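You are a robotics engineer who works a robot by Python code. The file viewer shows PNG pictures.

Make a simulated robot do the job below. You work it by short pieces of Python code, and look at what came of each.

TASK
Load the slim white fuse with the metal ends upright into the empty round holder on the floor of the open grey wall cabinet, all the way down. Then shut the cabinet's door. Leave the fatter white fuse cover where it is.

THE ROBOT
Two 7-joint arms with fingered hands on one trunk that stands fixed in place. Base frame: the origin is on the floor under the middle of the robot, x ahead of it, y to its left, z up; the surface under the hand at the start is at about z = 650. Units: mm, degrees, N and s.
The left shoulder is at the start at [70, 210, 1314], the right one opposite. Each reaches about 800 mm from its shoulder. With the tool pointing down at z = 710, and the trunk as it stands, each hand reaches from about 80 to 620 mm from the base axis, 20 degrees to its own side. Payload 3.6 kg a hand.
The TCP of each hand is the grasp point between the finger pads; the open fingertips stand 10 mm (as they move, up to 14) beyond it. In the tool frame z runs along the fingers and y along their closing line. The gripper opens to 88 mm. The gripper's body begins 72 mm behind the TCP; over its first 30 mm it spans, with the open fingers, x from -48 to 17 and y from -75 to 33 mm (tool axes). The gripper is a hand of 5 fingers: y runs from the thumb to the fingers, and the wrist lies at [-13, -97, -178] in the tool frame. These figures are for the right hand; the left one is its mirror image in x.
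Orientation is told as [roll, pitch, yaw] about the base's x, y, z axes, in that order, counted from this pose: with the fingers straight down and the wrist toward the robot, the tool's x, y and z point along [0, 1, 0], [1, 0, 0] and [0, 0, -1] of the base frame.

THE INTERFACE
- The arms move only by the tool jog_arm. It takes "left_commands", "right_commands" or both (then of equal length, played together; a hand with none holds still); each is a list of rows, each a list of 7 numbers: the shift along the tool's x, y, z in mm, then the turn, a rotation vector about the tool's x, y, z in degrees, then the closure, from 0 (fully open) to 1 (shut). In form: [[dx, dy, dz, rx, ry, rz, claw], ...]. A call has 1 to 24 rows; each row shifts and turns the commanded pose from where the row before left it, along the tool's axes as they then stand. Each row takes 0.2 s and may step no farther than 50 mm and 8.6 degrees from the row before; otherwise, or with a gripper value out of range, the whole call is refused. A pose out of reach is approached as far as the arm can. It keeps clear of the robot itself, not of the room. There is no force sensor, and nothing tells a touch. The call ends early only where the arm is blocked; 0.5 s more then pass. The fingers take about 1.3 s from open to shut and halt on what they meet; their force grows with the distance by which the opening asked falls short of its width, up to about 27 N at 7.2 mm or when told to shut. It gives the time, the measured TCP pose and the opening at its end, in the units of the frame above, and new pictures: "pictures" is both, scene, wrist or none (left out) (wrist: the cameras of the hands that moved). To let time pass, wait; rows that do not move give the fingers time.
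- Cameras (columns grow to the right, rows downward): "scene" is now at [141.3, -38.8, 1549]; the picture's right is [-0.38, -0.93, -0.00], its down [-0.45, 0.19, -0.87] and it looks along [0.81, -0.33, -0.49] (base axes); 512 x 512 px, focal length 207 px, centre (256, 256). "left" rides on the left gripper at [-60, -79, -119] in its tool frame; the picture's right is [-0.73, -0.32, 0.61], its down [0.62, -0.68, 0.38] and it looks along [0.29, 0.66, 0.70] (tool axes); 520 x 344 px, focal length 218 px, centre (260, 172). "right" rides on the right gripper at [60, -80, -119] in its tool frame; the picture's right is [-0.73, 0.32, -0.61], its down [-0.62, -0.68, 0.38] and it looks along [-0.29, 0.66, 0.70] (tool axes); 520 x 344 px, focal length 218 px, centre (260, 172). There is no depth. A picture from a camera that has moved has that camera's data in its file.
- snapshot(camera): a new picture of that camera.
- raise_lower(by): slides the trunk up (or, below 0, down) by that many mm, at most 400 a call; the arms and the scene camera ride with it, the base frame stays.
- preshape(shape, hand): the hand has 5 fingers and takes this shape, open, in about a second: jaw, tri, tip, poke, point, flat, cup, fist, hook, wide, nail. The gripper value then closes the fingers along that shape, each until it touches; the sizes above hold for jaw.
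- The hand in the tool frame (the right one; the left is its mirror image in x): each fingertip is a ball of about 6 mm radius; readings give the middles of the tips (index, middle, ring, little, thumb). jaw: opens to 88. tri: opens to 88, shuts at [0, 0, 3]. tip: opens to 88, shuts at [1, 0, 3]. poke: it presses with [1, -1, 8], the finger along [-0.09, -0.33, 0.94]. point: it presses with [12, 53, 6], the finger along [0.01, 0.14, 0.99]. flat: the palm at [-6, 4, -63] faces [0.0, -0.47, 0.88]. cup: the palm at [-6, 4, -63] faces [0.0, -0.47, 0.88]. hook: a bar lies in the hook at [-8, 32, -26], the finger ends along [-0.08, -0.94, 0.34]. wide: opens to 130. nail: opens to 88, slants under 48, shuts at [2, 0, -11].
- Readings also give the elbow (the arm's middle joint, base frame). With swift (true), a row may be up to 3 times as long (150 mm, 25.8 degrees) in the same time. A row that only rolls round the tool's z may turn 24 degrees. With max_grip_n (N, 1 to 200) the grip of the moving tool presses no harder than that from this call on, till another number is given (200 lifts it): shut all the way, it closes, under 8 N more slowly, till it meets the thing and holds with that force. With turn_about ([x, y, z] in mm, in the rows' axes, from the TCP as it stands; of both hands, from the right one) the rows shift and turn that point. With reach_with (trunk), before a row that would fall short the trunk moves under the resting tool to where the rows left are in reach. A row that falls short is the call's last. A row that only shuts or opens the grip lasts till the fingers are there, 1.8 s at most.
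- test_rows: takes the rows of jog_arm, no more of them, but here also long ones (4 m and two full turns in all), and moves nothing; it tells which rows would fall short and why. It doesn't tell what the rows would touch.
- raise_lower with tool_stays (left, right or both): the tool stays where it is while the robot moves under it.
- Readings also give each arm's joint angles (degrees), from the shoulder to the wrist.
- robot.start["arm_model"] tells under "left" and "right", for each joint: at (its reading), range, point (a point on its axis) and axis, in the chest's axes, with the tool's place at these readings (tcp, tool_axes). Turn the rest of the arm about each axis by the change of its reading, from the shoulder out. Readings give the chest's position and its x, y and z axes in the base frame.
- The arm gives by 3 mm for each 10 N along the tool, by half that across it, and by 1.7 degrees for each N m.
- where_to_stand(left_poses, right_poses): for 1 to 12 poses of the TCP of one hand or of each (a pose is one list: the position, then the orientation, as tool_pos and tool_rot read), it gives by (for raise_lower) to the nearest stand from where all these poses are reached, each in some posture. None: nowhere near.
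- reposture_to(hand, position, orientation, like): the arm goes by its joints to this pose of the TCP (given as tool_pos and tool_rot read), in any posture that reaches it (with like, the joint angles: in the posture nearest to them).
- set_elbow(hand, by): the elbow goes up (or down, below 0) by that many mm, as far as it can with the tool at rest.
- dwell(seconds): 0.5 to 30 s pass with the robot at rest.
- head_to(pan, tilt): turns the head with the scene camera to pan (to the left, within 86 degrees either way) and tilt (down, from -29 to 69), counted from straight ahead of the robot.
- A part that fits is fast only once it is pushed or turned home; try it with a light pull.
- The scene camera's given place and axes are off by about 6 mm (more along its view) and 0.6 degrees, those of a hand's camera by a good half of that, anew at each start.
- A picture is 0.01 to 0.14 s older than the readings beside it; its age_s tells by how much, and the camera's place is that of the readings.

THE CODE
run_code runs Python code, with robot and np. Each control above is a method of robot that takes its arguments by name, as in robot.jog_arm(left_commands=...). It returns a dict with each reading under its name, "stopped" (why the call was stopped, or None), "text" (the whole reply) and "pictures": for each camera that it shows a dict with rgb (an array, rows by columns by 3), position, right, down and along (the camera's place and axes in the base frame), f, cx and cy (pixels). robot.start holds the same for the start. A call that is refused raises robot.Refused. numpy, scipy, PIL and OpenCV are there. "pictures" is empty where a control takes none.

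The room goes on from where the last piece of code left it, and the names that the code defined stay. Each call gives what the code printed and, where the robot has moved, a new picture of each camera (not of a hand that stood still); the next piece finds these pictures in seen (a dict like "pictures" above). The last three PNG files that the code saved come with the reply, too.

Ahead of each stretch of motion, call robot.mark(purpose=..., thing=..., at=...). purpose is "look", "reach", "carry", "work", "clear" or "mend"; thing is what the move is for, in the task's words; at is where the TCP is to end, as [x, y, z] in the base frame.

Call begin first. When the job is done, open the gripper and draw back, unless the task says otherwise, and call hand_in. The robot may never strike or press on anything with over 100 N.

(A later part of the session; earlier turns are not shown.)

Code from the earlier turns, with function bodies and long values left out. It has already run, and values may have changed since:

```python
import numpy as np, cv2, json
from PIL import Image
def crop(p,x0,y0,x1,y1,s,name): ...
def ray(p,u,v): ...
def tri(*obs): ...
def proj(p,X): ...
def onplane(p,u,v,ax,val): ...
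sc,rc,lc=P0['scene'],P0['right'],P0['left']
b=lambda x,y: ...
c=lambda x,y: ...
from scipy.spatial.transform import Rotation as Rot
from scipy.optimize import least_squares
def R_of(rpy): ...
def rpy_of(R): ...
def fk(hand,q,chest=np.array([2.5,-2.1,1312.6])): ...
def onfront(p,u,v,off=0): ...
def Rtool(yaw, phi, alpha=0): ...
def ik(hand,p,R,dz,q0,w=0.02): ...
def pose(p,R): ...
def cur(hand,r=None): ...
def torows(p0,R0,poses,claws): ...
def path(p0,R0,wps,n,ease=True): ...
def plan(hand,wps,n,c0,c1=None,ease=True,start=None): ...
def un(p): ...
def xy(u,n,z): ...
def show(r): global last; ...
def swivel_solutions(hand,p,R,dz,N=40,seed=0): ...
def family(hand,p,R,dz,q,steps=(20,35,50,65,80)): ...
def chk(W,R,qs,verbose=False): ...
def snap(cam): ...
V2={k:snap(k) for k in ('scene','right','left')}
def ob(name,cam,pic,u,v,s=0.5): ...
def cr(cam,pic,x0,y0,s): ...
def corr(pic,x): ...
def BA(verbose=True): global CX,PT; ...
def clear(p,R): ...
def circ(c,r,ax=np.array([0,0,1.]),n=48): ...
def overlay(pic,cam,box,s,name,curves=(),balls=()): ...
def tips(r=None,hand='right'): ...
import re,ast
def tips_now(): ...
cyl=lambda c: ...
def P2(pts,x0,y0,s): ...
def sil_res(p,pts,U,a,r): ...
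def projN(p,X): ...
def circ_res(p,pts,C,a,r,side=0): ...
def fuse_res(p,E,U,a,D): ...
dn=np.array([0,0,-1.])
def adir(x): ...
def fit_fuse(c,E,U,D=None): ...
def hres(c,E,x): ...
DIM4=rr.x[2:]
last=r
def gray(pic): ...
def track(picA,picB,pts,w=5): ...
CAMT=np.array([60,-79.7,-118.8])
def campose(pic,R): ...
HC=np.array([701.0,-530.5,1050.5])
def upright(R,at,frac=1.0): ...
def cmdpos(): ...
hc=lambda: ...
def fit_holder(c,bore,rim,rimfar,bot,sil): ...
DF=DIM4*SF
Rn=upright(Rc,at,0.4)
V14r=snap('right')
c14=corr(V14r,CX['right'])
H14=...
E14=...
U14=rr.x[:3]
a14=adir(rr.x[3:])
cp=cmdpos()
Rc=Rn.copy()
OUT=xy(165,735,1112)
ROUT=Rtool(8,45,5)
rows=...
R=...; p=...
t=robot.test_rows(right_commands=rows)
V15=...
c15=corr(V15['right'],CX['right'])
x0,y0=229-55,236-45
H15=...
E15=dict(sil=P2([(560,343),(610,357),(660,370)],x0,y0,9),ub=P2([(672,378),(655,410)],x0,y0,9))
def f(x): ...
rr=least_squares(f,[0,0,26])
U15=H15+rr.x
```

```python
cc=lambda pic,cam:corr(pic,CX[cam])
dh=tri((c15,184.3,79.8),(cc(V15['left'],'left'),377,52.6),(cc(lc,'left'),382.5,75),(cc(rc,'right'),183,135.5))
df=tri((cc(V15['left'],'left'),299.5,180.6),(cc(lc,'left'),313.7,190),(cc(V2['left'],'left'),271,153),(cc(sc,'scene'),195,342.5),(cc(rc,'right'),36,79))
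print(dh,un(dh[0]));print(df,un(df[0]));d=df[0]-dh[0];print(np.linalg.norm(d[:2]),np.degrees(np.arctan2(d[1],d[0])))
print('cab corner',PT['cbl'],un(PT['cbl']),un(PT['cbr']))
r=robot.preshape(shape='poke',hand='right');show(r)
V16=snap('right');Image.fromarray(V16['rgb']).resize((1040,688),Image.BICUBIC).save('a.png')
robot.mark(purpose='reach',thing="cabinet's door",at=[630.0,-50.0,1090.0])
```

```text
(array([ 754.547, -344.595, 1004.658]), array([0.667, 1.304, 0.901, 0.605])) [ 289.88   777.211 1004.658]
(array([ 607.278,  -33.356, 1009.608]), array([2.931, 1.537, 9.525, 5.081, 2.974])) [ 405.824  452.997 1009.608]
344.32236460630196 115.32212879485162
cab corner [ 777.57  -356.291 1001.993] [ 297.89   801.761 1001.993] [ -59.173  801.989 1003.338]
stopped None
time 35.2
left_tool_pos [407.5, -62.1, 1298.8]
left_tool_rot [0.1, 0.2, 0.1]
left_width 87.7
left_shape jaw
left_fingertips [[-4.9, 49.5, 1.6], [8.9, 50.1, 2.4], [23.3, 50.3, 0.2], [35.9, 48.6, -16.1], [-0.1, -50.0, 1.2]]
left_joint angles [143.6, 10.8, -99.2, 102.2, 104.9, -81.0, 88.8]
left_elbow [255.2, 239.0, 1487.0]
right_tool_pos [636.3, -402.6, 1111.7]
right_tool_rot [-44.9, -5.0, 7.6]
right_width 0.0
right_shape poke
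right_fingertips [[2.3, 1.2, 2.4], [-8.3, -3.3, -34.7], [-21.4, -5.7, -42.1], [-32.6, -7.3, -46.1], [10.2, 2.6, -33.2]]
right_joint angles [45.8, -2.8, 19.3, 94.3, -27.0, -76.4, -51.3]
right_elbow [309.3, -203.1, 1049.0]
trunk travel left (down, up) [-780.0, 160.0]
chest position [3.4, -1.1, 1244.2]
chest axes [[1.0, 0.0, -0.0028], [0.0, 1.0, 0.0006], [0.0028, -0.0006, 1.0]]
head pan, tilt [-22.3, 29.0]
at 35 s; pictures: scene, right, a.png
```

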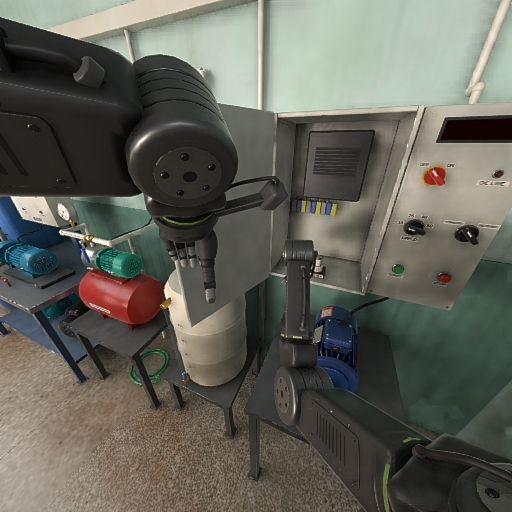

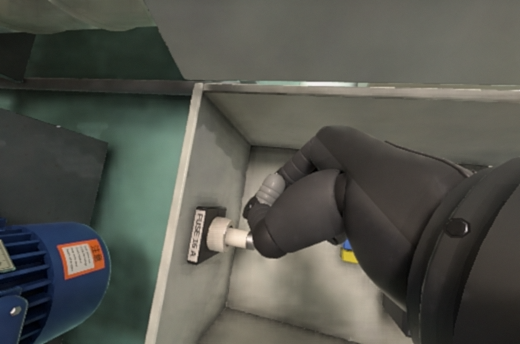

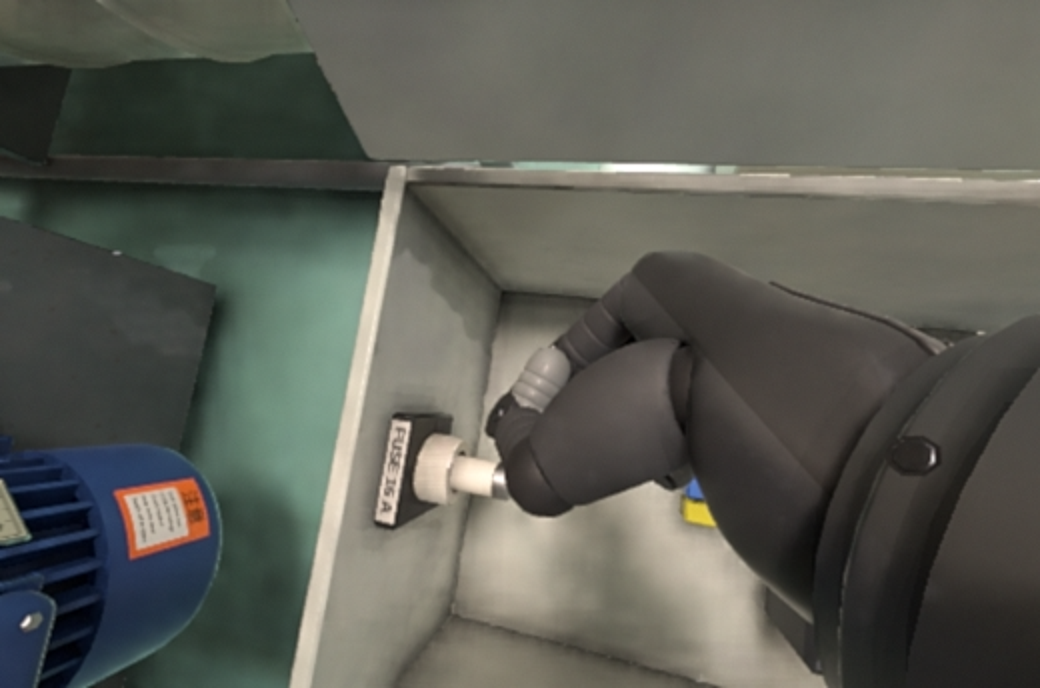

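```python
V16s=snap('scene');V16l=snap('left')
crop(V16s,160,255,230,335,12,'a.png');crop(V2['scene'],105,0,165,70,12,'b.png');crop(V16l,230,130,320,200,12,'c.png')
```

```text
at 35 s; pictures: a.png, b.png, c.png
```

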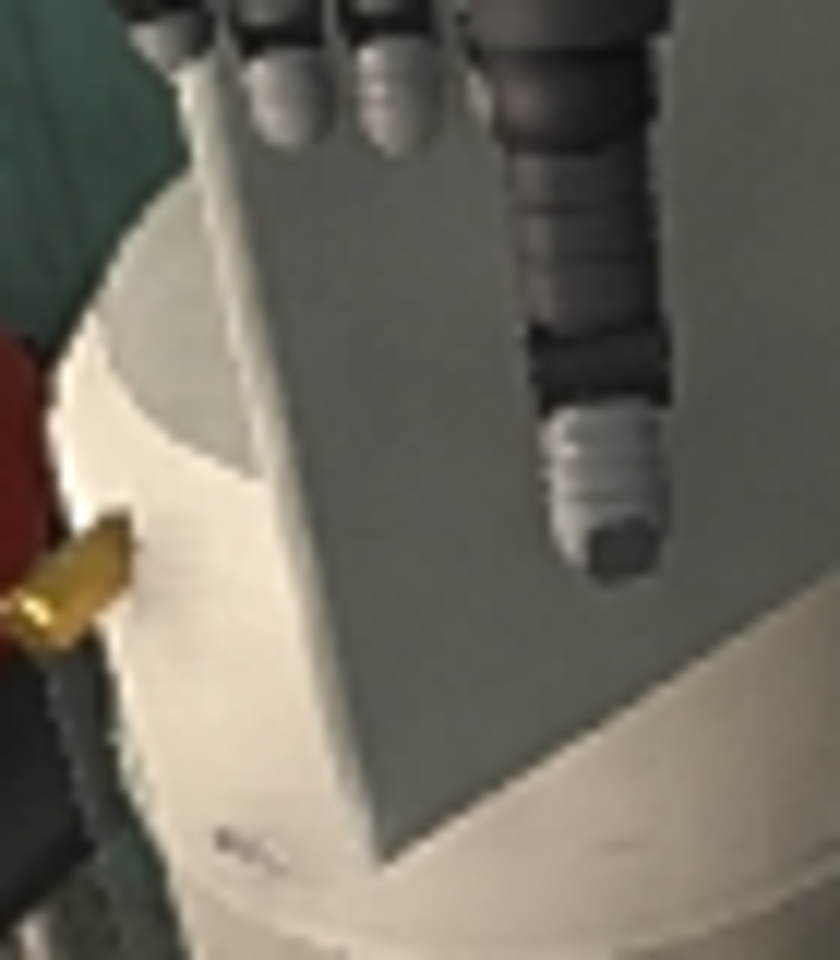

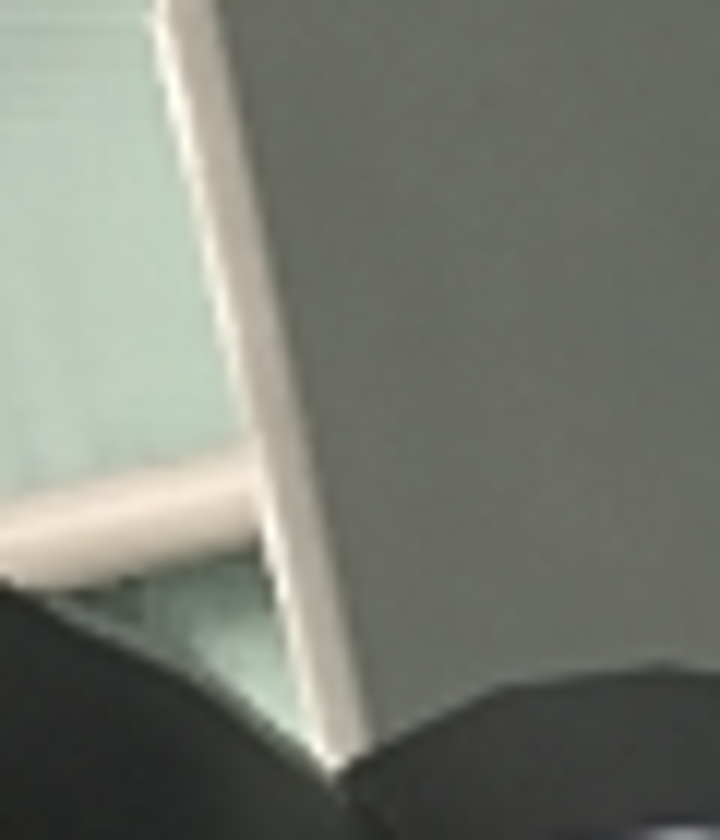

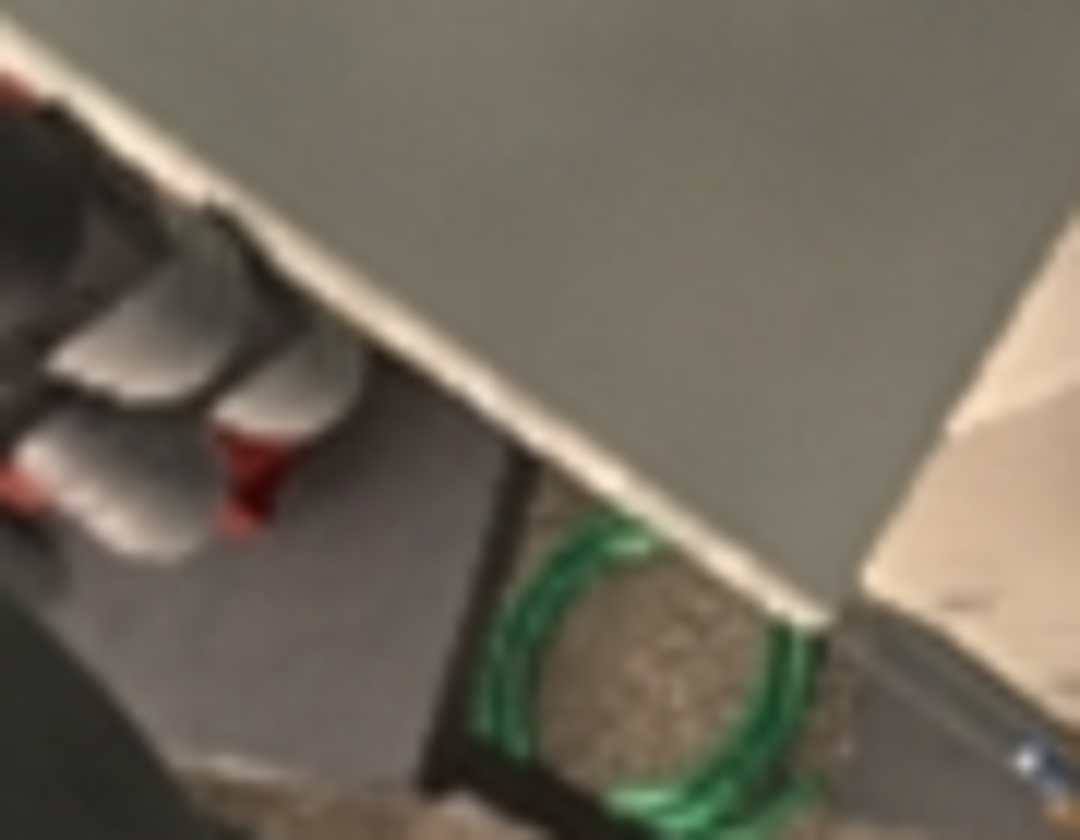

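```python
def az(pic,cam,pts):
    c=cc(pic,cam);out=[]
    for u,v in pts:
        o,d=ray(c,u,v);out.append(np.degrees(np.arctan2(d[1],d[0])))
    return o[:2],np.array(out)
so=az(V2['scene'],'scene',P2([(165,80),(215,310),(275,580)],105,0,12));si=az(V2['scene'],'scene',P2([(232,80),(282,310),(337,580)],105,0,12))
so2=az(V16s,'scene',P2([(180,100),(262,480),(342,800)],160,255,12));si2=az(V16s,'scene',P2([(230,100),(305,480),(375,800)],160,255,12))
lo=az(V16l,'left',P2([(30,80),(400,360),(760,620)],230,130,12));li=az(V16l,'left',P2([(60,60),(420,335),(780,595)],230,130,12))
ri=az(rc,'right',[(25.5,15),(31,50),(35,76)])
for x in (so,si,so2,si2,lo,li,ri): print(x)
def isect(*L):
    A=[];b=[]
    for o,a in L:
        t=np.radians(np.mean(a));n=np.array([-np.sin(t),np.cos(t)]);A.append(n);b.append(n@o)
    x=np.linalg.lstsq(np.array(A),np.array(b),rcond=None)[0];return x,np.array(A)@x-b
print('outer',isect(so,so2,lo));print('inner',isect(si,si2,li,ri))
print(tri((cc(V16l,'left'),230+835/12,130+612/12),(cc(lc,'left'),313.7,190),(cc(V16s,'scene'),160+385/12,255+866/12),(cc(sc,'scene'),195,342.5),(cc(rc,'right'),36,79)))
print('brass',tri((cc(V16s,'scene'),160+45/12,255+610/12),(cc(sc,'scene'),160+25/4,120+795/4),(cc(V2['scene'],'scene'),156,280)))
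```

```text
(array([141.899, -38.03 ]), array([2.143, 2.15 , 2.141]))
(array([141.899, -38.03 ]), array([1.257, 1.236, 1.263]))
(array([142.898, -38.031]), array([2.173, 2.211, 1.959]))
(array([142.898, -38.031]), array([1.052, 1.157, 1.079]))
(array([ 323.439, -121.832]), array([19.107, 19.562, 19.816]))
(array([ 323.439, -121.832]), array([18.242, 18.603, 18.67 ]))
(array([ 297.15 , -390.719]), array([49.354, 49.334, 49.331]))
outer (array([609.184, -20.673]), array([-0.141,  0.141,  0.   ]))
inner (array([607.963, -28.026]), array([-0.182,  1.109, -1.349,  0.542]))
(array([ 608.437,  -29.794, 1007.097]), array([1.395, 4.   , 1.625, 2.588, 1.509]))
brass (array([881.29 ,  68.432, 890.713]), array([1.776, 1.82 , 0.075]))
at 35 s; pictures: none, as the robot has not moved
```

```python
HG=xy(299.5,786,0)[:2];PSI0=114.9;ZD=1085.
TIP=np.array([2.3,1.2,2.4])
def dpt(psi,r,o,z=ZD):
    t=np.radians(psi);return np.r_[HG+r*np.array([np.cos(t),np.sin(t)])+o*np.array([np.sin(t),-np.cos(t)]),z]
def dpose(psi,r,o,g,phi=85,z=ZD):
    R=Rtool(g,phi,0);return (dpt(psi,r,o,z)-R@TIP,R)
def dcoord(p,psi=PSI0):
    t=np.radians(psi);d=p[:2]-HG;return np.array([d@[np.cos(t),np.sin(t)],d@[np.sin(t),-np.cos(t)]])
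def tips_now():
    t=robot.test_rows(right_commands=[[0,0,0,0,0,0,0.5]]);
    m=re.search(r'right fingertips at the last pose.*?: (\[\[.*?\]\])',t['text']);return np.array(ast.literal_eval(m.group(1)))
cp=cmdpos();Rc=ROUT.copy();print(cp)
appr=[dpose(PSI0,190,-118,20,66,1098),dpose(PSI0,345,-62,27,82),dpose(PSI0,386,-5,28),dpose(PSI0,372,24,27),dpose(PSI0,336,24,25)]
rowsA=plan('right',appr,18,.5,start=(cp,Rc))
def sched(psi):
    r=np.interp(psi,[PSI0,125,160,225],[336,335,320,318]);g=np.interp(psi,[PSI0,150,180,225],[25,26,30,40]);return dpose(psi,r,12,g)
arc=[sched(x) for x in np.linspace(120,226,12)]
print(robot.test_rows(right_commands=rowsA)['text'])
rowsT=plan('right',appr,11,.5,start=(cp,Rc),ease=False)+torows(*appr[-1],arc,[.5]*12)
print(robot.test_rows(right_commands=rowsT)['text'])
q=np.array(last['right_joint angles'],float);p,R=cp,Rc
for row in rowsT:
    p=p+R@row[:3];R=R@Rot.from_rotvec(row[3:6],degrees=True).as_matrix();q,e,pts=ik('right',p,R,-68,q)
    print(p.round(),dcoord(p).round(),q.round(),'e%.1f'%e,'elbow',pts[3].round(),'wrist',pts[5].round())
```

```text
[ 636.256 -402.448 1111.23 ]
max step 34.3 mm 4.0 deg
right hand would fall short: row 12, 13, 14 (row 12: the arm would meet the robot's body; short by 7.0 mm and 1.0 degrees; another posture of the arm reaches the last pose; with reach_with the robot looks for a place from which the rows are in reach)
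right fingertips at the last pose, as now bent (base frame): [[651.0, -29.0, 1085.0], [630.0, 2.0, 1099.0], [625.0, 6.0, 1112.0], [623.0, 9.0, 1125.0], [634.0, 4.0, 1080.0]]
max step 47.7 mm 5.7 deg
right hand would fall short: row 8, 9, 10 (row 8: the arm would meet the robot's body; short by 24.0 mm and 2.0 degrees; another posture of the arm reaches the last pose; with reach_with the robot looks for a place from which the rows are in reach)
right fingertips at the last pose, as now bent (base frame): [[538.0, -564.0, 1085.0], [511.0, -539.0, 1099.0], [505.0, -536.0, 1112.0], [501.0, -534.0, 1125.0], [514.0, -536.0, 1080.0]]
[ 622. -360. 1110.] [  47. -139.] [ 40.  -6.  14. 101. -30. -76. -52.] e0.0 elbow [ 289. -183. 1029.] wrist [ 494. -254. 1226.]
[ 608. -317. 1108.] [  92. -134.] [ 35. -10.   7. 106. -35. -76. -53.] e0.0 elbow [ 267. -163. 1013.] wrist [ 474. -207. 1214.]
[ 594. -274. 1105.] [ 137. -128.] [ 30. -12.  -0. 110. -40. -75. -52.] e0.0 elbow [ 245. -146.  999.] wrist [ 456. -161. 1202.]
[ 582. -231. 1102.] [ 181. -121.] [ 25. -14.  -8. 112. -46. -74. -52.] e0.0 elbow [ 224. -133.  990.] wrist [ 438. -116. 1188.]
[ 571. -188. 1098.] [ 224. -113.] [ 21. -15. -15. 112. -53. -73. -49.] e0.0 elbow [ 204. -122.  982.] wrist [ 421.  -73. 1172.]
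[ 563. -145. 1093.] [ 267. -101.] [ 19. -16. -22. 109. -60. -71. -44.] e0.0 elbow [ 190. -113.  978.] wrist [ 408.  -30. 1155.]
[ 560. -100. 1090.] [309. -85.] [ 18. -18. -29. 105. -67. -70. -40.] e0.0 elbow [ 185. -105.  979.] wrist [ 400.   14. 1139.]
[ 565.  -52. 1088.] [350. -61.] [ 20. -20. -34.  97. -73. -70. -35.] e0.0 elbow [190. -92. 987.] wrist [ 399.   59. 1124.]
[ 581.   -8. 1087.] [383. -27.] [ 25. -23. -36.  85. -76. -71. -28.] e0.0 elbow [ 210.  -75. 1006.] wrist [ 414.  103. 1118.]
[ 623.    8. 1088.] [380.  17.] [ 36. -23. -37.  70. -72. -73. -21.] e0.0 elbow [ 252.  -75. 1037.] wrist [ 456.  120. 1116.]
[ 646.  -28. 1088.] [338.  23.] [ 39. -20. -33.  68. -71. -71. -20.] e0.0 elbow [ 266.  -90. 1040.] wrist [ 484.   91. 1116.]
[ 608.  -46. 1088.] [337. -19.] [ 31. -17. -35.  83. -70. -73. -27.] e0.0 elbow [ 239. -105. 1009.] wrist [ 446.   72. 1116.]
[ 562.  -78. 1088.] [327. -74.] [ 22. -12. -37.  99. -69. -75. -33.] e0.0 elbow [ 204. -131.  979.] wrist [ 399.   39. 1116.]
[ 524. -119. 1088.] [ 307. -126.] [ 15.  -6. -37. 113. -67. -76. -38.] e0.0 elbow [ 172. -161.  958.] wrist [ 361.   -2. 1116.]
[ 494. -165. 1088.] [ 278. -173.] [  9.   1. -35. 124. -63. -75. -41.] e0.0 elbow [ 143. -197.  946.] wrist [ 329.  -49. 1116.]
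[ 471. -214. 1088.] [ 242. -214.] [  3.   8. -30. 134. -56. -73. -43.] e0.0 elbow [ 115. -240.  942.] wrist [ 305. -102. 1116.]
[ 455. -265. 1088.] [ 203. -250.] [ -2.  17. -21. 141. -47. -71. -43.] e0.0 elbow [  86. -288.  948.] wrist [ 286. -157. 1116.]
[ 447. -319. 1088.] [ 158. -280.] [ -9.  25. -10. 144. -36. -66. -40.] e0.0 elbow [  57. -336.  964.] wrist [ 275. -214. 1116.]
[ 447. -372. 1088.] [ 109. -302.] [-16.  33.   4. 142. -24. -58. -36.] e0.0 elbow [  30. -379.  990.] wrist [ 273. -273. 1116.]
[ 457. -425. 1088.] [  57. -316.] [-21.  39.  15. 137. -14. -48. -34.] e0.0 elbow [  14. -411. 1018.] wrist [ 279. -333. 1116.]
[ 475. -475. 1088.] [   4. -320.] [-23.  46.  22. 128.  -6. -38. -33.] e0.0 elbow [  14. -437. 1045.] wrist [ 294. -390. 1116.]
[ 502. -522. 1088.] [ -50. -316.] [-22.  53.  23. 117.   0. -28. -32.] e0.0 elbow [  28. -461. 1071.] wrist [ 317. -443. 1116.]
[ 536. -564. 1088.] [-101. -303.] [-16.  60.  18. 104.   5. -19. -30.] e0.0 elbow [  56. -480. 1097.] wrist [ 348. -491. 1116.]
at 35 s; pictures: scene
```

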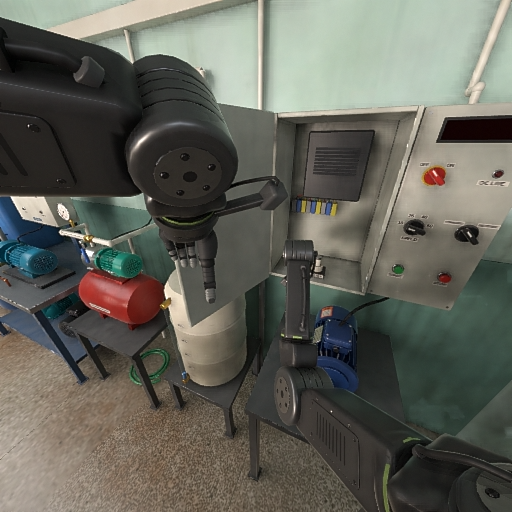

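```python
def build(dz,z,phi,g0,gm,ge,phim=None):
    phim=phi if phim is None else phim
    zz=z-dz
    ap=[dpose(PSI0,190,-118,(8+g0)/2+2,(45+phi)/2,(zz+1112)/2),dpose(PSI0,340,-62,g0+2,phi-3,zz+5),dpose(PSI0,378,-8,g0+3,phi,zz),dpose(PSI0,366,22,g0+2,phi,zz),dpose(PSI0,336,22,g0,phi,zz)]
    def sch(psi):
        return dpose(psi,np.interp(psi,[PSI0,125,160,225],[336,335,320,318]),12,np.interp(psi,[PSI0,165,225],[g0,gm,ge]),np.interp(psi,[PSI0,165,225],[phi,phim,80]),zz)
    return ap,sch
res=[]
for dz,z in ((0,1085),(0,1150),(0,1190),(80,1085),(150,1060),(150,1120)):
  for phi,g0 in ((85,32),(70,28),(60,25)):
    ap,sch=build(dz,z,phi,g0,22,35)
    p0,R0=cp,Rc
    ps=path(p0,R0,ap,12,False)+[sch(x) for x in np.linspace(122,226,12)]
    t=robot.test_rows(right_commands=torows(p0,R0,ps,[.5]*24))['text'].split('\n')[0]
    print(dz,z,phi,g0,t[:150])
```

```text
0 1085 85 32 every row is in reach
0 1085 70 28 right hand would fall short: row 5, 6, 7, 8, 9, 10, 11, 13, 14, 15, 16, 17, 18, 19, 20 (row 5: the arm would meet the robot's body; short by 31.0 mm a
0 1085 60 25 right hand would fall short: row 4, 5, 6, 7, 8, 9, 10, 11, 12, 13, 14, 15, 16, 17, 18, 19, 20 (row 4: the arm would meet the robot's body; short by 29
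0 1150 85 32 right hand would fall short: row 6, 7, 8, 9, 15, 19, 20, 21, 22 (row 6: the arm would meet the robot's body; short by 6.0 mm and 1.0 degrees; another 
0 1150 70 28 right hand would fall short: row 4, 5, 6, 7, 8, 9, 10, 11, 12, 13, 14, 15, 16, 17, 18, 19, 20, 21 (row 4: the arm would meet the robot's body; short b
0 1150 60 25 right hand would fall short: row 3, 4, 5, 6, 7, 8, 9, 10, 11, 12, 13, 14, 15, 16, 17, 18, 19, 20, 21, 22 (row 3: the arm would meet the robot's body; 
0 1190 85 32 right hand would fall short: row 5, 6, 7, 8, 9, 10, 14, 15, 16, 17, 18, 19, 20, 21, 22 (row 5: the arm would meet the robot's body; short by 26.0 mm a
0 1190 70 28 right hand would fall short: row 4, 5, 6, 7, 8, 9, 10, 11, 12, 13, 14, 15, 16, 17, 18, 19, 20, 21, 22, 23, 24 (row 4: the arm would meet the robot's b
0 1190 60 25 right hand would fall short: row 3, 4, 5, 6, 7, 8, 9, 10, 11, 12, 13, 14, 15, 16, 17, 18, 19, 20, 21, 22, 23, 24 (row 3: the arm would meet the robot'
80 1085 85 32 every row is in reach
80 1085 70 28 every row is in reach
80 1085 60 25 right hand would fall short: row 5, 6, 7, 8, 9, 10, 13, 14, 15, 16, 17, 18 (row 5: the arm would meet the robot's body; short by 10.0 mm and 1.0 degre
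150 1060 85 32 every row is in reach
150 1060 70 28 every row is in reach
150 1060 60 25 every row is in reach
150 1120 85 32 every row is in reach
150 1120 70 28 every row is in reach
150 1120 60 25 every row is in reach
at 35 s; pictures: scene
```

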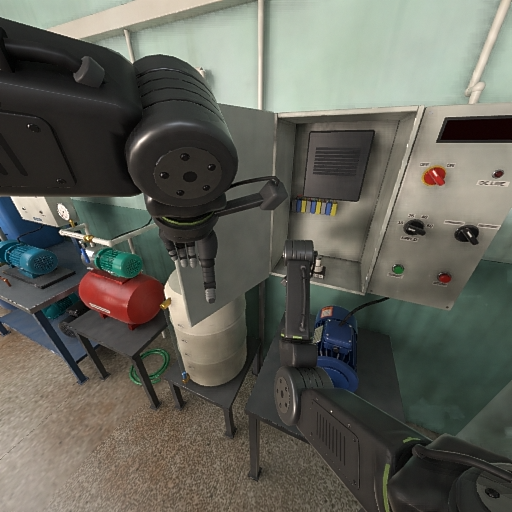

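```python
for z,phi,g0,gm in ((1055,90,28,22),(1055,90,25,18),(1080,90,28,22),(1055,85,28,22),(1055,90,30,26)):
    ap,sch=build(0,z,phi,g0,gm,35)
    ps=path(cp,Rc,ap,12,False)+[sch(x) for x in np.linspace(122,226,12)]
    print(z,phi,g0,gm,robot.test_rows(right_commands=torows(cp,Rc,ps,[.5]*24))['text'].split('\n')[0][:150])
ZD=1058
ap,sch=build(0,ZD,90,29,22,35)
ap[0]=dpose(PSI0,190,-118,20,72,1078)
rowsA=plan('right',ap,18,.5,start=(cp,Rc))
print(robot.test_rows(right_commands=rowsA)['text'])
PK={'tip':([2.3,1.2,2.4],6),'dip':([4,8,-18],7),'pip':([6,22,-40],9),'mcp':([8,22,-80],14),'mid':([-8,15,-30],8),'lit':([-35,22,-38],8),'thumb':([10,-5,-33],8),'thip':([10,-28,-38],11),'cam':([60,-80,-119],28),'wrist':([-13,-97,-178],55)}
def doorclear(p,R,psi,skip=()):
    out={}
    for k,(h,rad) in PK.items():
        if k in skip: continue
        w=p+R@np.array(h,float);r_,o_=dcoord(w,psi)
        out[k]=round(np.linalg.norm([max(r_-353,5-r_,0),max(o_-6,-12-o_,0),max(1005-w[2],0)])-rad)
    k=min(out,key=out.get);return k,out[k]
p,R=cp,Rc;q=np.array(last['right_joint angles'],float)
for row in rowsA:
    p=p+R@row[:3];R=R@Rot.from_rotvec(row[3:6],degrees=True).as_matrix();q,e,pts=ik('right',p,R,-68,q)
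    print(p.round(),dcoord(p).round(),doorclear(p,R,PSI0),q.round(),pts[3].round())
for psi in np.linspace(115,225,12):
    p,R=sch(psi);q,e,pts=ik('right',p,R,-68,q);print(psi,doorclear(p,R,psi,('tip',)),q.round(),pts[3].round(),'cam',un(p+R@CAMT).round())
```

```text
1055 90 28 22 every row is in reach
1055 90 25 18 every row is in reach
1080 90 28 22 every row is in reach
1055 85 28 22 every row is in reach
1055 90 30 26 every row is in reach
max step 32.4 mm 4.7 deg
every row is in reach
right fingertips at the last pose, as now bent (base frame): [[649.0, -30.0, 1058.0], [626.0, 1.0, 1068.0], [620.0, 5.0, 1081.0], [617.0, 9.0, 1093.0], [631.0, 1.0, 1049.0]]
[ 634. -395. 1110.] [  10. -143.] ('mcp', 82) [ 44.  -3.  18.  95. -27. -76. -51.] [ 305. -201. 1045.]
[ 626. -374. 1106.] [  32. -141.] ('mcp', 80) [ 41.  -5.  15.  99. -29. -75. -52.] [ 292. -190. 1032.]
[ 617. -345. 1101.] [  62. -137.] ('mcp', 77) [ 36.  -8.  11. 103. -33. -73. -52.] [ 274. -176. 1016.]
[ 607. -317. 1096.] [  92. -134.] ('mcp', 75) [ 32.  -9.   6. 106. -37. -72. -51.] [ 255. -163. 1003.]
[ 598. -288. 1091.] [ 122. -130.] ('mcp', 72) [ 28. -11.   1. 109. -41. -70. -51.] [ 236. -153.  992.]
[ 589. -259. 1086.] [ 152. -126.] ('mcp', 69) [ 24. -12.  -4. 110. -46. -69. -50.] [ 219. -144.  983.]
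[ 581. -230. 1082.] [ 182. -121.] ('mcp', 66) [ 21. -13.  -9. 110. -51. -67. -49.] [ 203. -137.  977.]
[ 574. -200. 1079.] [ 212. -115.] ('mcp', 62) [ 18. -14. -14. 110. -56. -66. -47.] [ 188. -131.  972.]
[ 568. -171. 1075.] [ 241. -108.] ('mcp', 58) [ 16. -14. -19. 110. -60. -64. -44.] [ 176. -126.  969.]
[ 564. -141. 1073.] [270. -99.] ('mcp', 52) [ 14. -15. -23. 108. -65. -63. -41.] [ 168. -121.  967.]
[ 562. -110. 1070.] [298. -88.] ('pip', 47) [ 13. -15. -27. 105. -69. -62. -39.] [ 164. -117.  967.]
[ 563.  -79. 1067.] [326. -74.] ('lit', 36) [ 14. -16. -31. 101. -73. -62. -35.] [ 165. -111.  969.]
[ 569.  -48. 1064.] [353. -56.] ('dip', 35) [ 16. -18. -34.  95. -77. -62. -32.] [ 172. -102.  975.]
[ 581.  -18. 1061.] [374. -32.] ('tip', 20) [ 19. -20. -35.  87. -80. -62. -27.] [187. -90. 986.]
[ 606.   -0. 1060.] [380.  -2.] ('tip', 19) [ 25. -22. -34.  77. -82. -62. -22.] [ 211.  -81. 1003.]
[ 635.   -5. 1060.] [364.  22.] ('tip', 14) [ 31. -23. -32.  69. -81. -62. -18.] [ 235.  -79. 1020.]
[ 642.  -22. 1060.] [345.  22.] ('tip', 11) [ 32. -21. -30.  69. -81. -61. -19.] [ 239.  -86. 1020.]
[ 644.  -28. 1060.] [338.  21.] ('tip', 10) [ 32. -21. -30.  69. -81. -61. -19.] [ 240.  -88. 1019.]
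115.0 ('dip', 5) [ 29. -20. -30.  73. -80. -61. -21.] [ 231.  -91. 1011.] cam [ 381.  336. 1000.]
125.0 ('dip', 8) [ 19. -17. -33.  90. -80. -63. -28.] [ 188. -108.  979.] cam [ 329.  318. 1000.]
135.0 ('thumb', 10) [ 11. -12. -33. 103. -79. -64. -32.] [ 150. -131.  958.] cam [ 274.  314. 1000.]
145.0 ('thumb', 12) [  4.  -7. -32. 115. -76. -64. -36.] [ 116. -159.  945.] cam [ 221.  321. 1000.]
155.0 ('thip', 11) [ -1.  -1. -28. 124. -72. -63. -38.] [  89. -190.  938.] cam [ 170.  337. 1000.]
165.0 ('thip', 14) [ -6.   5. -22. 130. -67. -61. -39.] [  66. -224.  937.] cam [ 123.  360. 1000.]
175.0 ('thip', 19) [-10.  13. -13. 137. -53. -59. -39.] [  44. -274.  945.] cam [  71.  390. 1004.]
185.0 ('dip', 21) [-15.  22.  -2. 138. -39. -56. -37.] [  28. -326.  963.] cam [  26.  428. 1007.]
195.0 ('dip', 20) [-18.  31.   9. 135. -25. -50. -34.] [  19. -372.  988.] cam [ -13.  473. 1011.]
205.0 ('dip', 20) [-19.  39.  16. 128. -13. -43. -32.] [  20. -410. 1016.] cam [ -43.  523. 1015.]
215.0 ('dip', 19) [-18.  47.  19. 118.  -4. -35. -31.] [  35. -443. 1046.] cam [ -64.  576. 1018.]
225.0 ('dip', 18) [-13.  56.  15. 105.   4. -27. -30.] [  62. -469. 1079.] cam [ -76.  633. 1022.]
at 35 s; pictures: scene
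```

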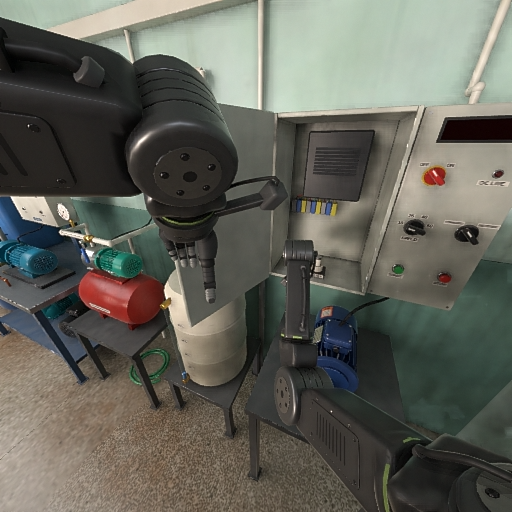

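```python
ap=[dpose(PSI0,190,-118,20,72,1078),dpose(PSI0,345,-62,30,87,ZD+4),dpose(PSI0,386,-10,32,90,ZD),dpose(PSI0,374,27,31,90,ZD)]
rowsA=plan('right',ap,16,.5,start=(cp,Rc))
t=robot.test_rows(right_commands=rowsA);print(t['text'])
if 'fall short' not in t['text']:
    robot.mark(purpose='reach',thing="cabinet's door",at=[float(x) for x in sch(PSI0)[0]])
    r=robot.jog_arm(right_commands=rowsA,pictures='both');show(r)
    V17={k:snap(k) for k in ('scene','right','left')}
    def box(psi): 
        return [[dpt(psi,353,o,z) for z in (1005,1100,1200,1300)] for o in (-12,6)]+[[dpt(psi,r_,-12,1005) for r_ in (353,250,100,5)]]
    T=tips()
    overlay(V17['right'],'right',(100,40,400,300),3,'a.png',box(PSI0),[(T[0],6)])
    overlay(V17['left'],'left',(200,110,380,260),5,'b.png',box(PSI0),[(T[0],6)])
```

```text
max step 37.0 mm 5.1 deg
every row is in reach
right fingertips at the last pose, as now bent (base frame): [[638.0, 7.0, 1059.0], [614.0, 37.0, 1069.0], [608.0, 41.0, 1082.0], [604.0, 45.0, 1094.0], [618.0, 37.0, 1050.0]]
stopped None
time 39.6
left_tool_pos [406.1, -60.7, 1298.9]
left_tool_rot [0.0, 0.2, 0.1]
left_width 87.7
left_shape jaw
left_fingertips [[-4.9, 49.5, 1.6], [8.9, 50.1, 2.4], [23.3, 50.3, 0.2], [35.9, 48.6, -16.1], [-0.1, -50.0, 1.2]]
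left_joint angles [143.6, 10.8, -99.3, 102.3, 104.8, -80.9, 88.9]
left_elbow [258.2, 239.9, 1490.3]
right_tool_pos [634.2, 9.0, 1060.2]
right_tool_rot [-90.0, -0.1, 30.8]
right_width 0.0
right_shape poke
right_fingertips [[2.9, 0.8, 3.0], [-6.9, -3.3, -39.0], [-21.1, -5.9, -46.3], [-32.0, -7.3, -51.4], [5.5, -1.3, -34.1]]
right_joint angles [44.9, -11.1, -57.4, 66.7, -56.4, -80.4, -10.3]
right_elbow [289.6, -127.8, 1047.6]
right joints allow a turn about the tool's z of [30.0, -20.0]
trunk travel left (down, up) [-780.0, 160.0]
chest position [3.1, -0.1, 1244.0]
chest axes [[1.0, 0.0, -0.0027], [0.0, 1.0, -0.0004], [0.0027, 0.0004, 1.0]]
head pan, tilt [-22.3, 29.0]
at 40 s; pictures: scene, right, a.png, b.png
```

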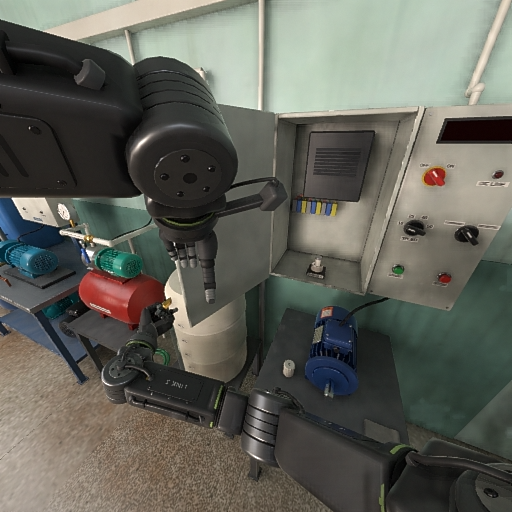

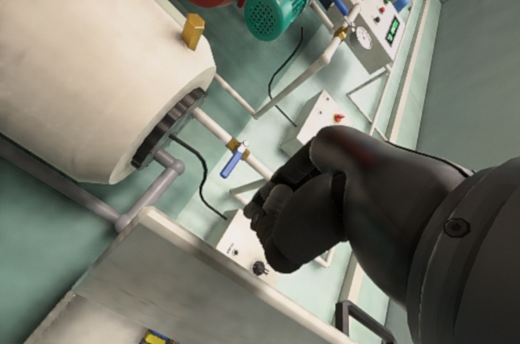

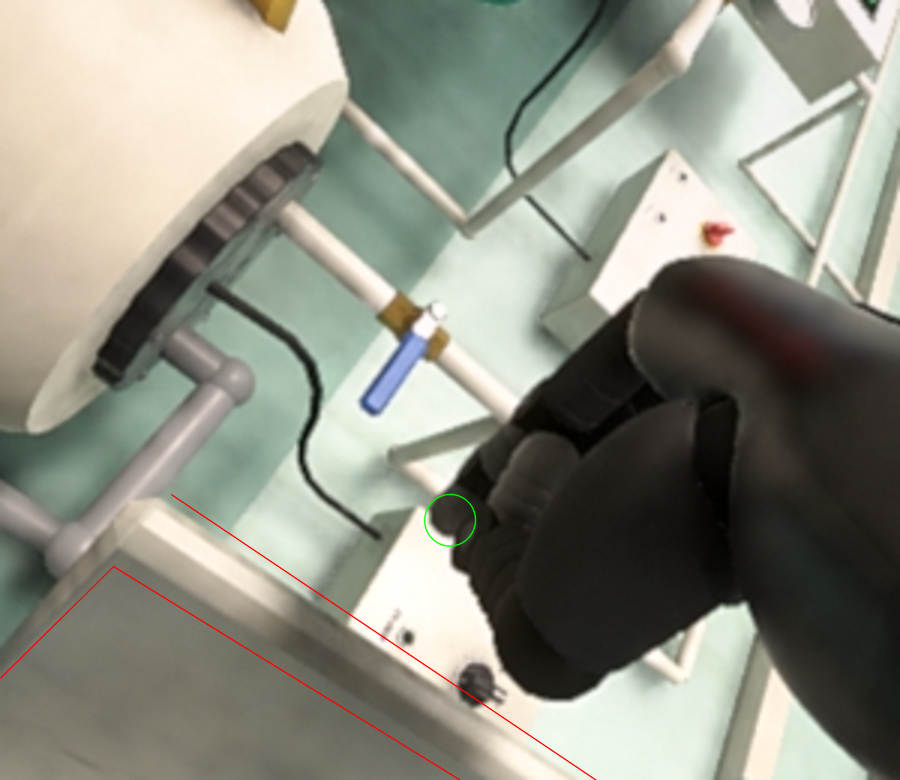

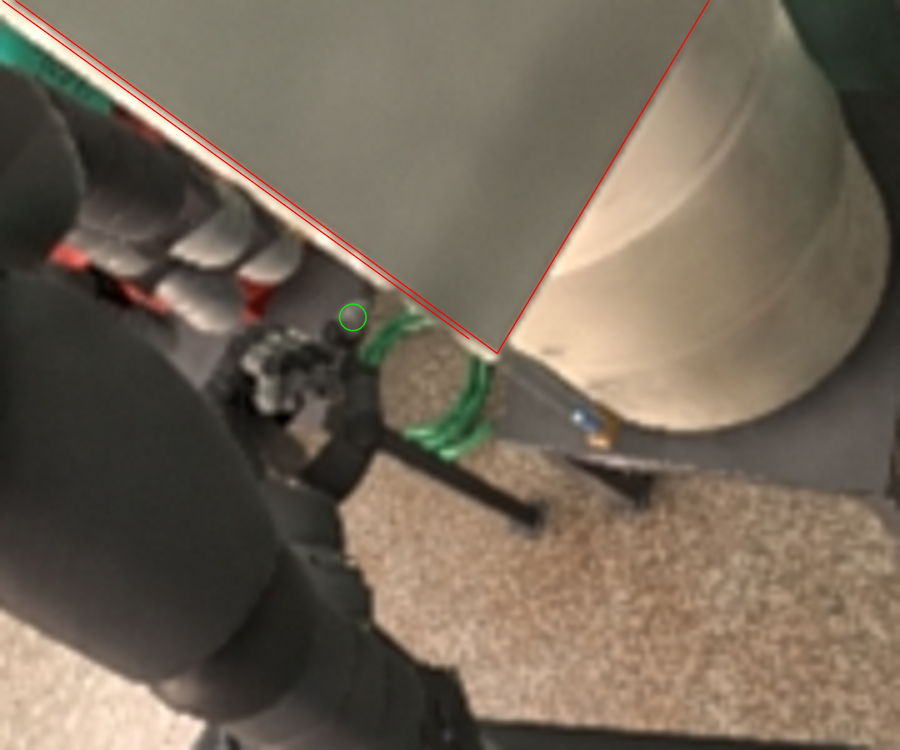

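```python
cp=cmdpos();Rc=ap[-1][1];print(cp,ap[-1][0])
def sch(psi,o=10):
    return dpose(psi,np.interp(psi,[PSI0,125,160,225],[338,337,322,318]),o,np.interp(psi,[PSI0,165,225],[29,22,35]),np.interp(psi,[PSI0,165,225],[90,90,82]),ZD)
ps=[dpose(PSI0,360,25,30.5,90,ZD),dpose(PSI0,344,21,29.5,90,ZD),dpose(PSI0,338,13,29,90,ZD)]
v=np.r_[.35,.65,.9,np.ones(13),.9,.75,.55,.38,.2];psis=PSI0+np.cumsum(v)/v.sum()*(220.5-PSI0)
ps+=[sch(x) for x in psis]
rows=torows(cp,Rc,ps,[.5]*24);A=np.array(rows);print(np.linalg.norm(A[:,:3],axis=1).round(),np.linalg.norm(A[:,3:6],axis=1).max())
t=robot.test_rows(right_commands=rows);print(t['text'])
if 'fall short' not in t['text']:
    robot.mark(purpose='work',thing="cabinet's door",at=[float(x) for x in sch(225)[0]])
    r=robot.jog_arm(right_commands=rows,pictures='both');show(r)
    V18={k:snap(k) for k in ('scene','right','left')}
    def rect(psi,o=4): return [[dpt(psi,r_,o,z) for r_,z in ((5,1005),(356,1005),(356,1545),(5,1545),(5,1005))]]
    T=tips()
    overlay(V18['scene'],'scene',(250,90,450,320),4,'a.png',rect(220.5),[(T[0],6)])
    overlay(V18['right'],'right',(0,0,520,344),2,'b.png',[[dpt(220.5,r_,4,1005) for r_ in (5,100,200,356)]+[dpt(220.5,356,4,z) for z in (1100,1200)]],[(T[0],6)])
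```

```text
[ 634.052    7.577 1061.502] [ 632.323    8.034 1060.3  ]
[13. 16. 10. 15. 23. 32. 35. 35. 34. 34. 34. 34. 34. 34. 34. 33. 33. 33.
 33. 30. 25. 18. 13.  7.] 1.5195179400232584
every row is in reach
right fingertips at the last pose, as now bent (base frame): [[517.0, -543.0, 1057.0], [492.0, -511.0, 1071.0], [487.0, -509.0, 1086.0], [484.0, -506.0, 1097.0], [495.0, -514.0, 1059.0]]
stopped None
time 45.6
left_tool_pos [406.8, -62.0, 1298.3]
left_tool_rot [0.1, 0.2, 0.1]
left_width 87.7
left_shape jaw
left_fingertips [[-4.9, 49.5, 1.6], [8.9, 50.1, 2.4], [23.3, 50.3, 0.2], [35.9, 48.6, -16.1], [-0.1, -50.0, 1.2]]
left_joint angles [143.5, 10.9, -99.3, 102.2, 104.8, -80.9, 88.7]
left_elbow [258.2, 239.9, 1490.3]
right_tool_pos [516.4, -540.6, 1058.8]
right_tool_rot [-82.4, -0.1, 33.8]
right_width 0.0
right_shape poke
right_fingertips [[3.3, -2.9, 0.7], [-6.9, -3.3, -39.0], [-21.1, -5.9, -46.3], [-32.0, -7.3, -51.4], [4.7, -2.3, -33.5]]
right_joint angles [-17.0, 53.8, 16.6, 111.1, -6.1, -30.2, -23.7]
right_elbow [46.0, -463.6, 1068.5]
right joints allow a turn about the tool's z of [90.0, -150.0]
trunk travel left (down, up) [-780.0, 160.0]
chest position [2.3, -1.0, 1244.8]
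chest axes [[1.0, 0.0, -0.0018], [0.0, 1.0, 0.0016], [0.0018, -0.0016, 1.0]]
head pan, tilt [-22.3, 29.0]
at 46 s; pictures: scene, right, a.png, b.png
```

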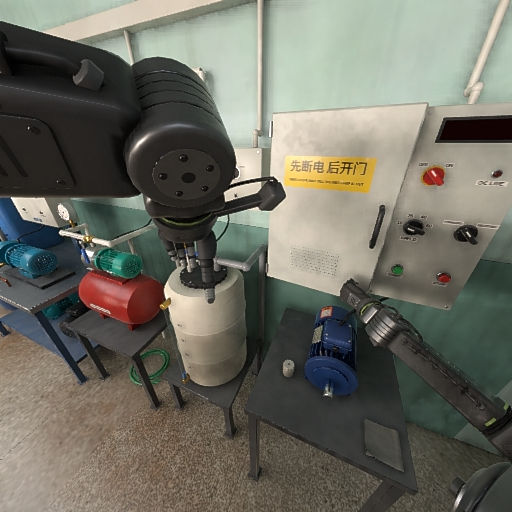

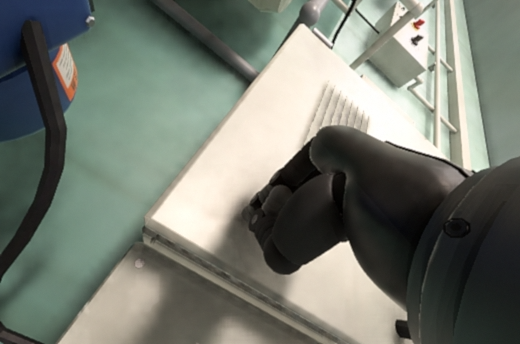

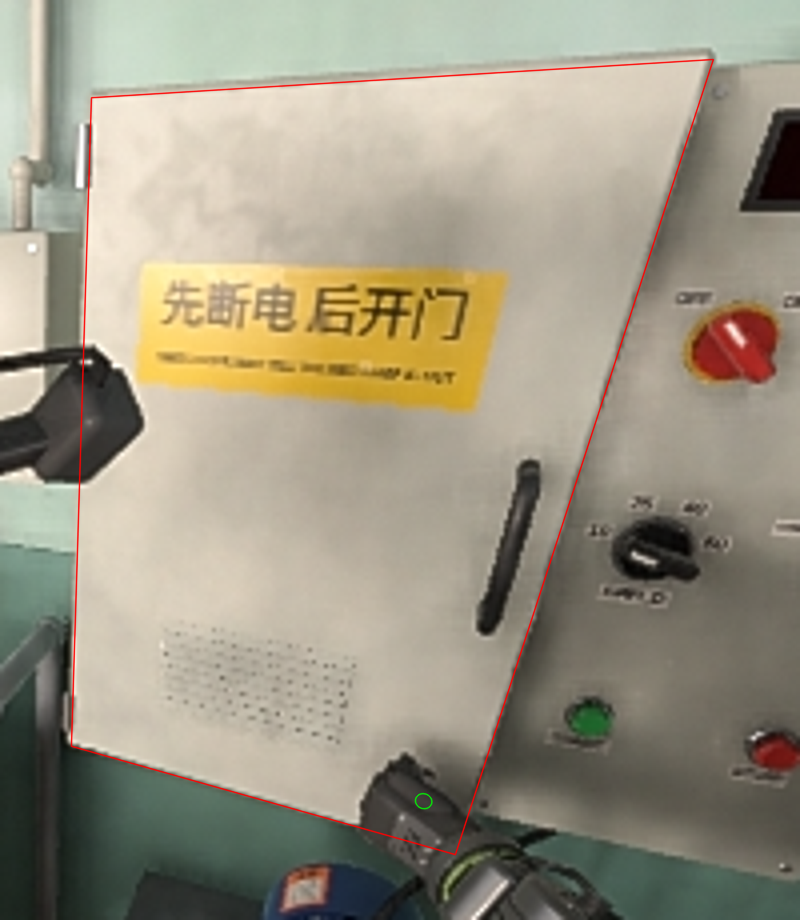

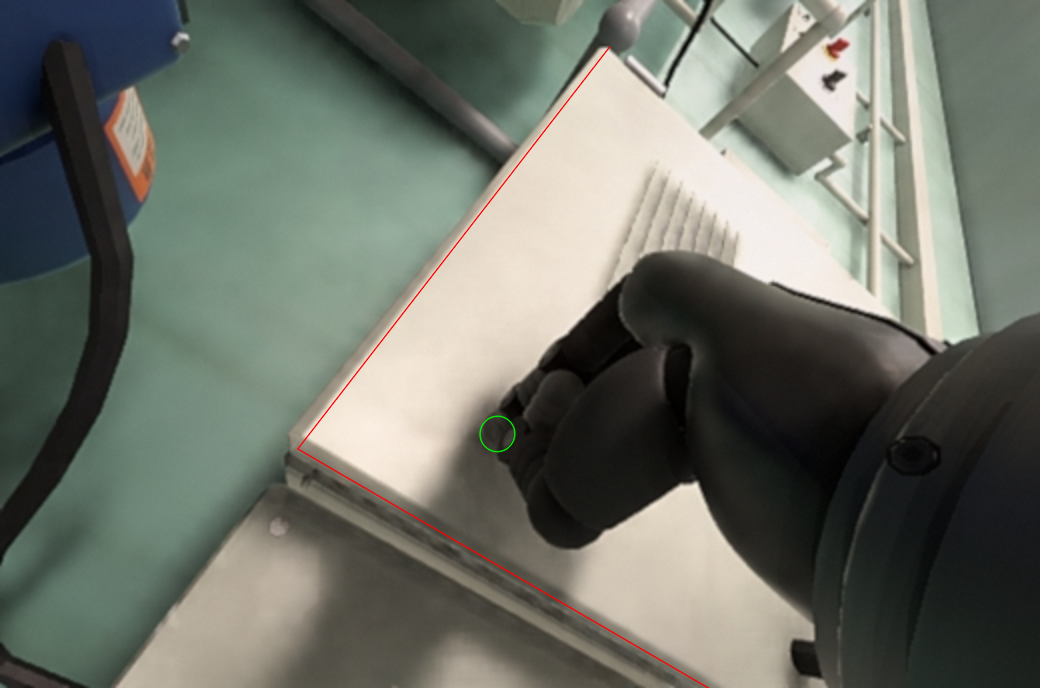

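```python
cp0=sch(220.5)[0];Rc=sch(220.5)[1]
ps=[sch(x) for x in (221.7,223.2,224.5,225.4,226.0)]
rows=torows(cp0,Rc,ps,[.5]*5);print(np.linalg.norm(np.array(rows)[:,:3],axis=1))
r=robot.jog_arm(right_commands=rows,pictures='both');show(r)
V19={k:snap(k) for k in ('scene','right')}
p,R=cur('right');print('cmd',un(cmdpos()),'reading',un(p),'camera',un(campose(V19['right'],R)),'planned',un(ps[-1][0]),'tip',un(tips()[0]))
crop(V18['right'],110,190,260,320,6,'a.png');crop(V19['right'],80,170,260,320,6,'b.png')
overlay(V19['scene'],'scene',(250,90,450,320),4,'c.png',rect(225))
```

```text
[6.678 8.345 7.23  5.002 3.332]
stopped None
time 47.1
left_tool_pos [406.6, -61.9, 1298.4]
left_tool_rot [0.1, 0.2, 0.1]
left_width 87.7
left_shape jaw
left_fingertips [[-4.9, 49.5, 1.6], [8.9, 50.1, 2.4], [23.3, 50.3, 0.2], [35.9, 48.6, -16.1], [-0.1, -50.0, 1.2]]
left_joint angles [143.5, 11.0, -99.3, 102.2, 104.8, -80.9, 88.8]
left_elbow [258.2, 239.9, 1490.3]
right_tool_pos [536.5, -564.5, 1059.5]
right_tool_rot [-82.3, 0.0, 34.7]
right_width 0.0
right_shape poke
right_fingertips [[3.3, -2.9, 0.7], [-6.9, -3.3, -39.0], [-21.1, -5.9, -46.3], [-32.0, -7.3, -51.4], [4.7, -2.3, -33.5]]
right_joint angles [-12.7, 57.2, 13.6, 103.7, -3.5, -25.3, -23.3]
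right_elbow [60.3, -471.2, 1079.8]
right joints allow a turn about the tool's z of [260.0, -90.0]
trunk travel left (down, up) [-780.0, 160.0]
chest position [2.3, -1.0, 1244.8]
chest axes [[1.0, 0.0, -0.0018], [0.0, 1.0, 0.0016], [0.0018, -0.0016, 1.0]]
head pan, tilt [-22.3, 29.0]
cmd [ -19.847  777.666 1059.49 ] reading [ -19.799  778.525 1059.5  ] camera [ -19.732  777.358 1057.841] planned [ -19.451  779.318 1060.612] tip [ -22.697  778.254 1056.136]
at 47 s; pictures: scene, right, a.png, b.png, c.png
```

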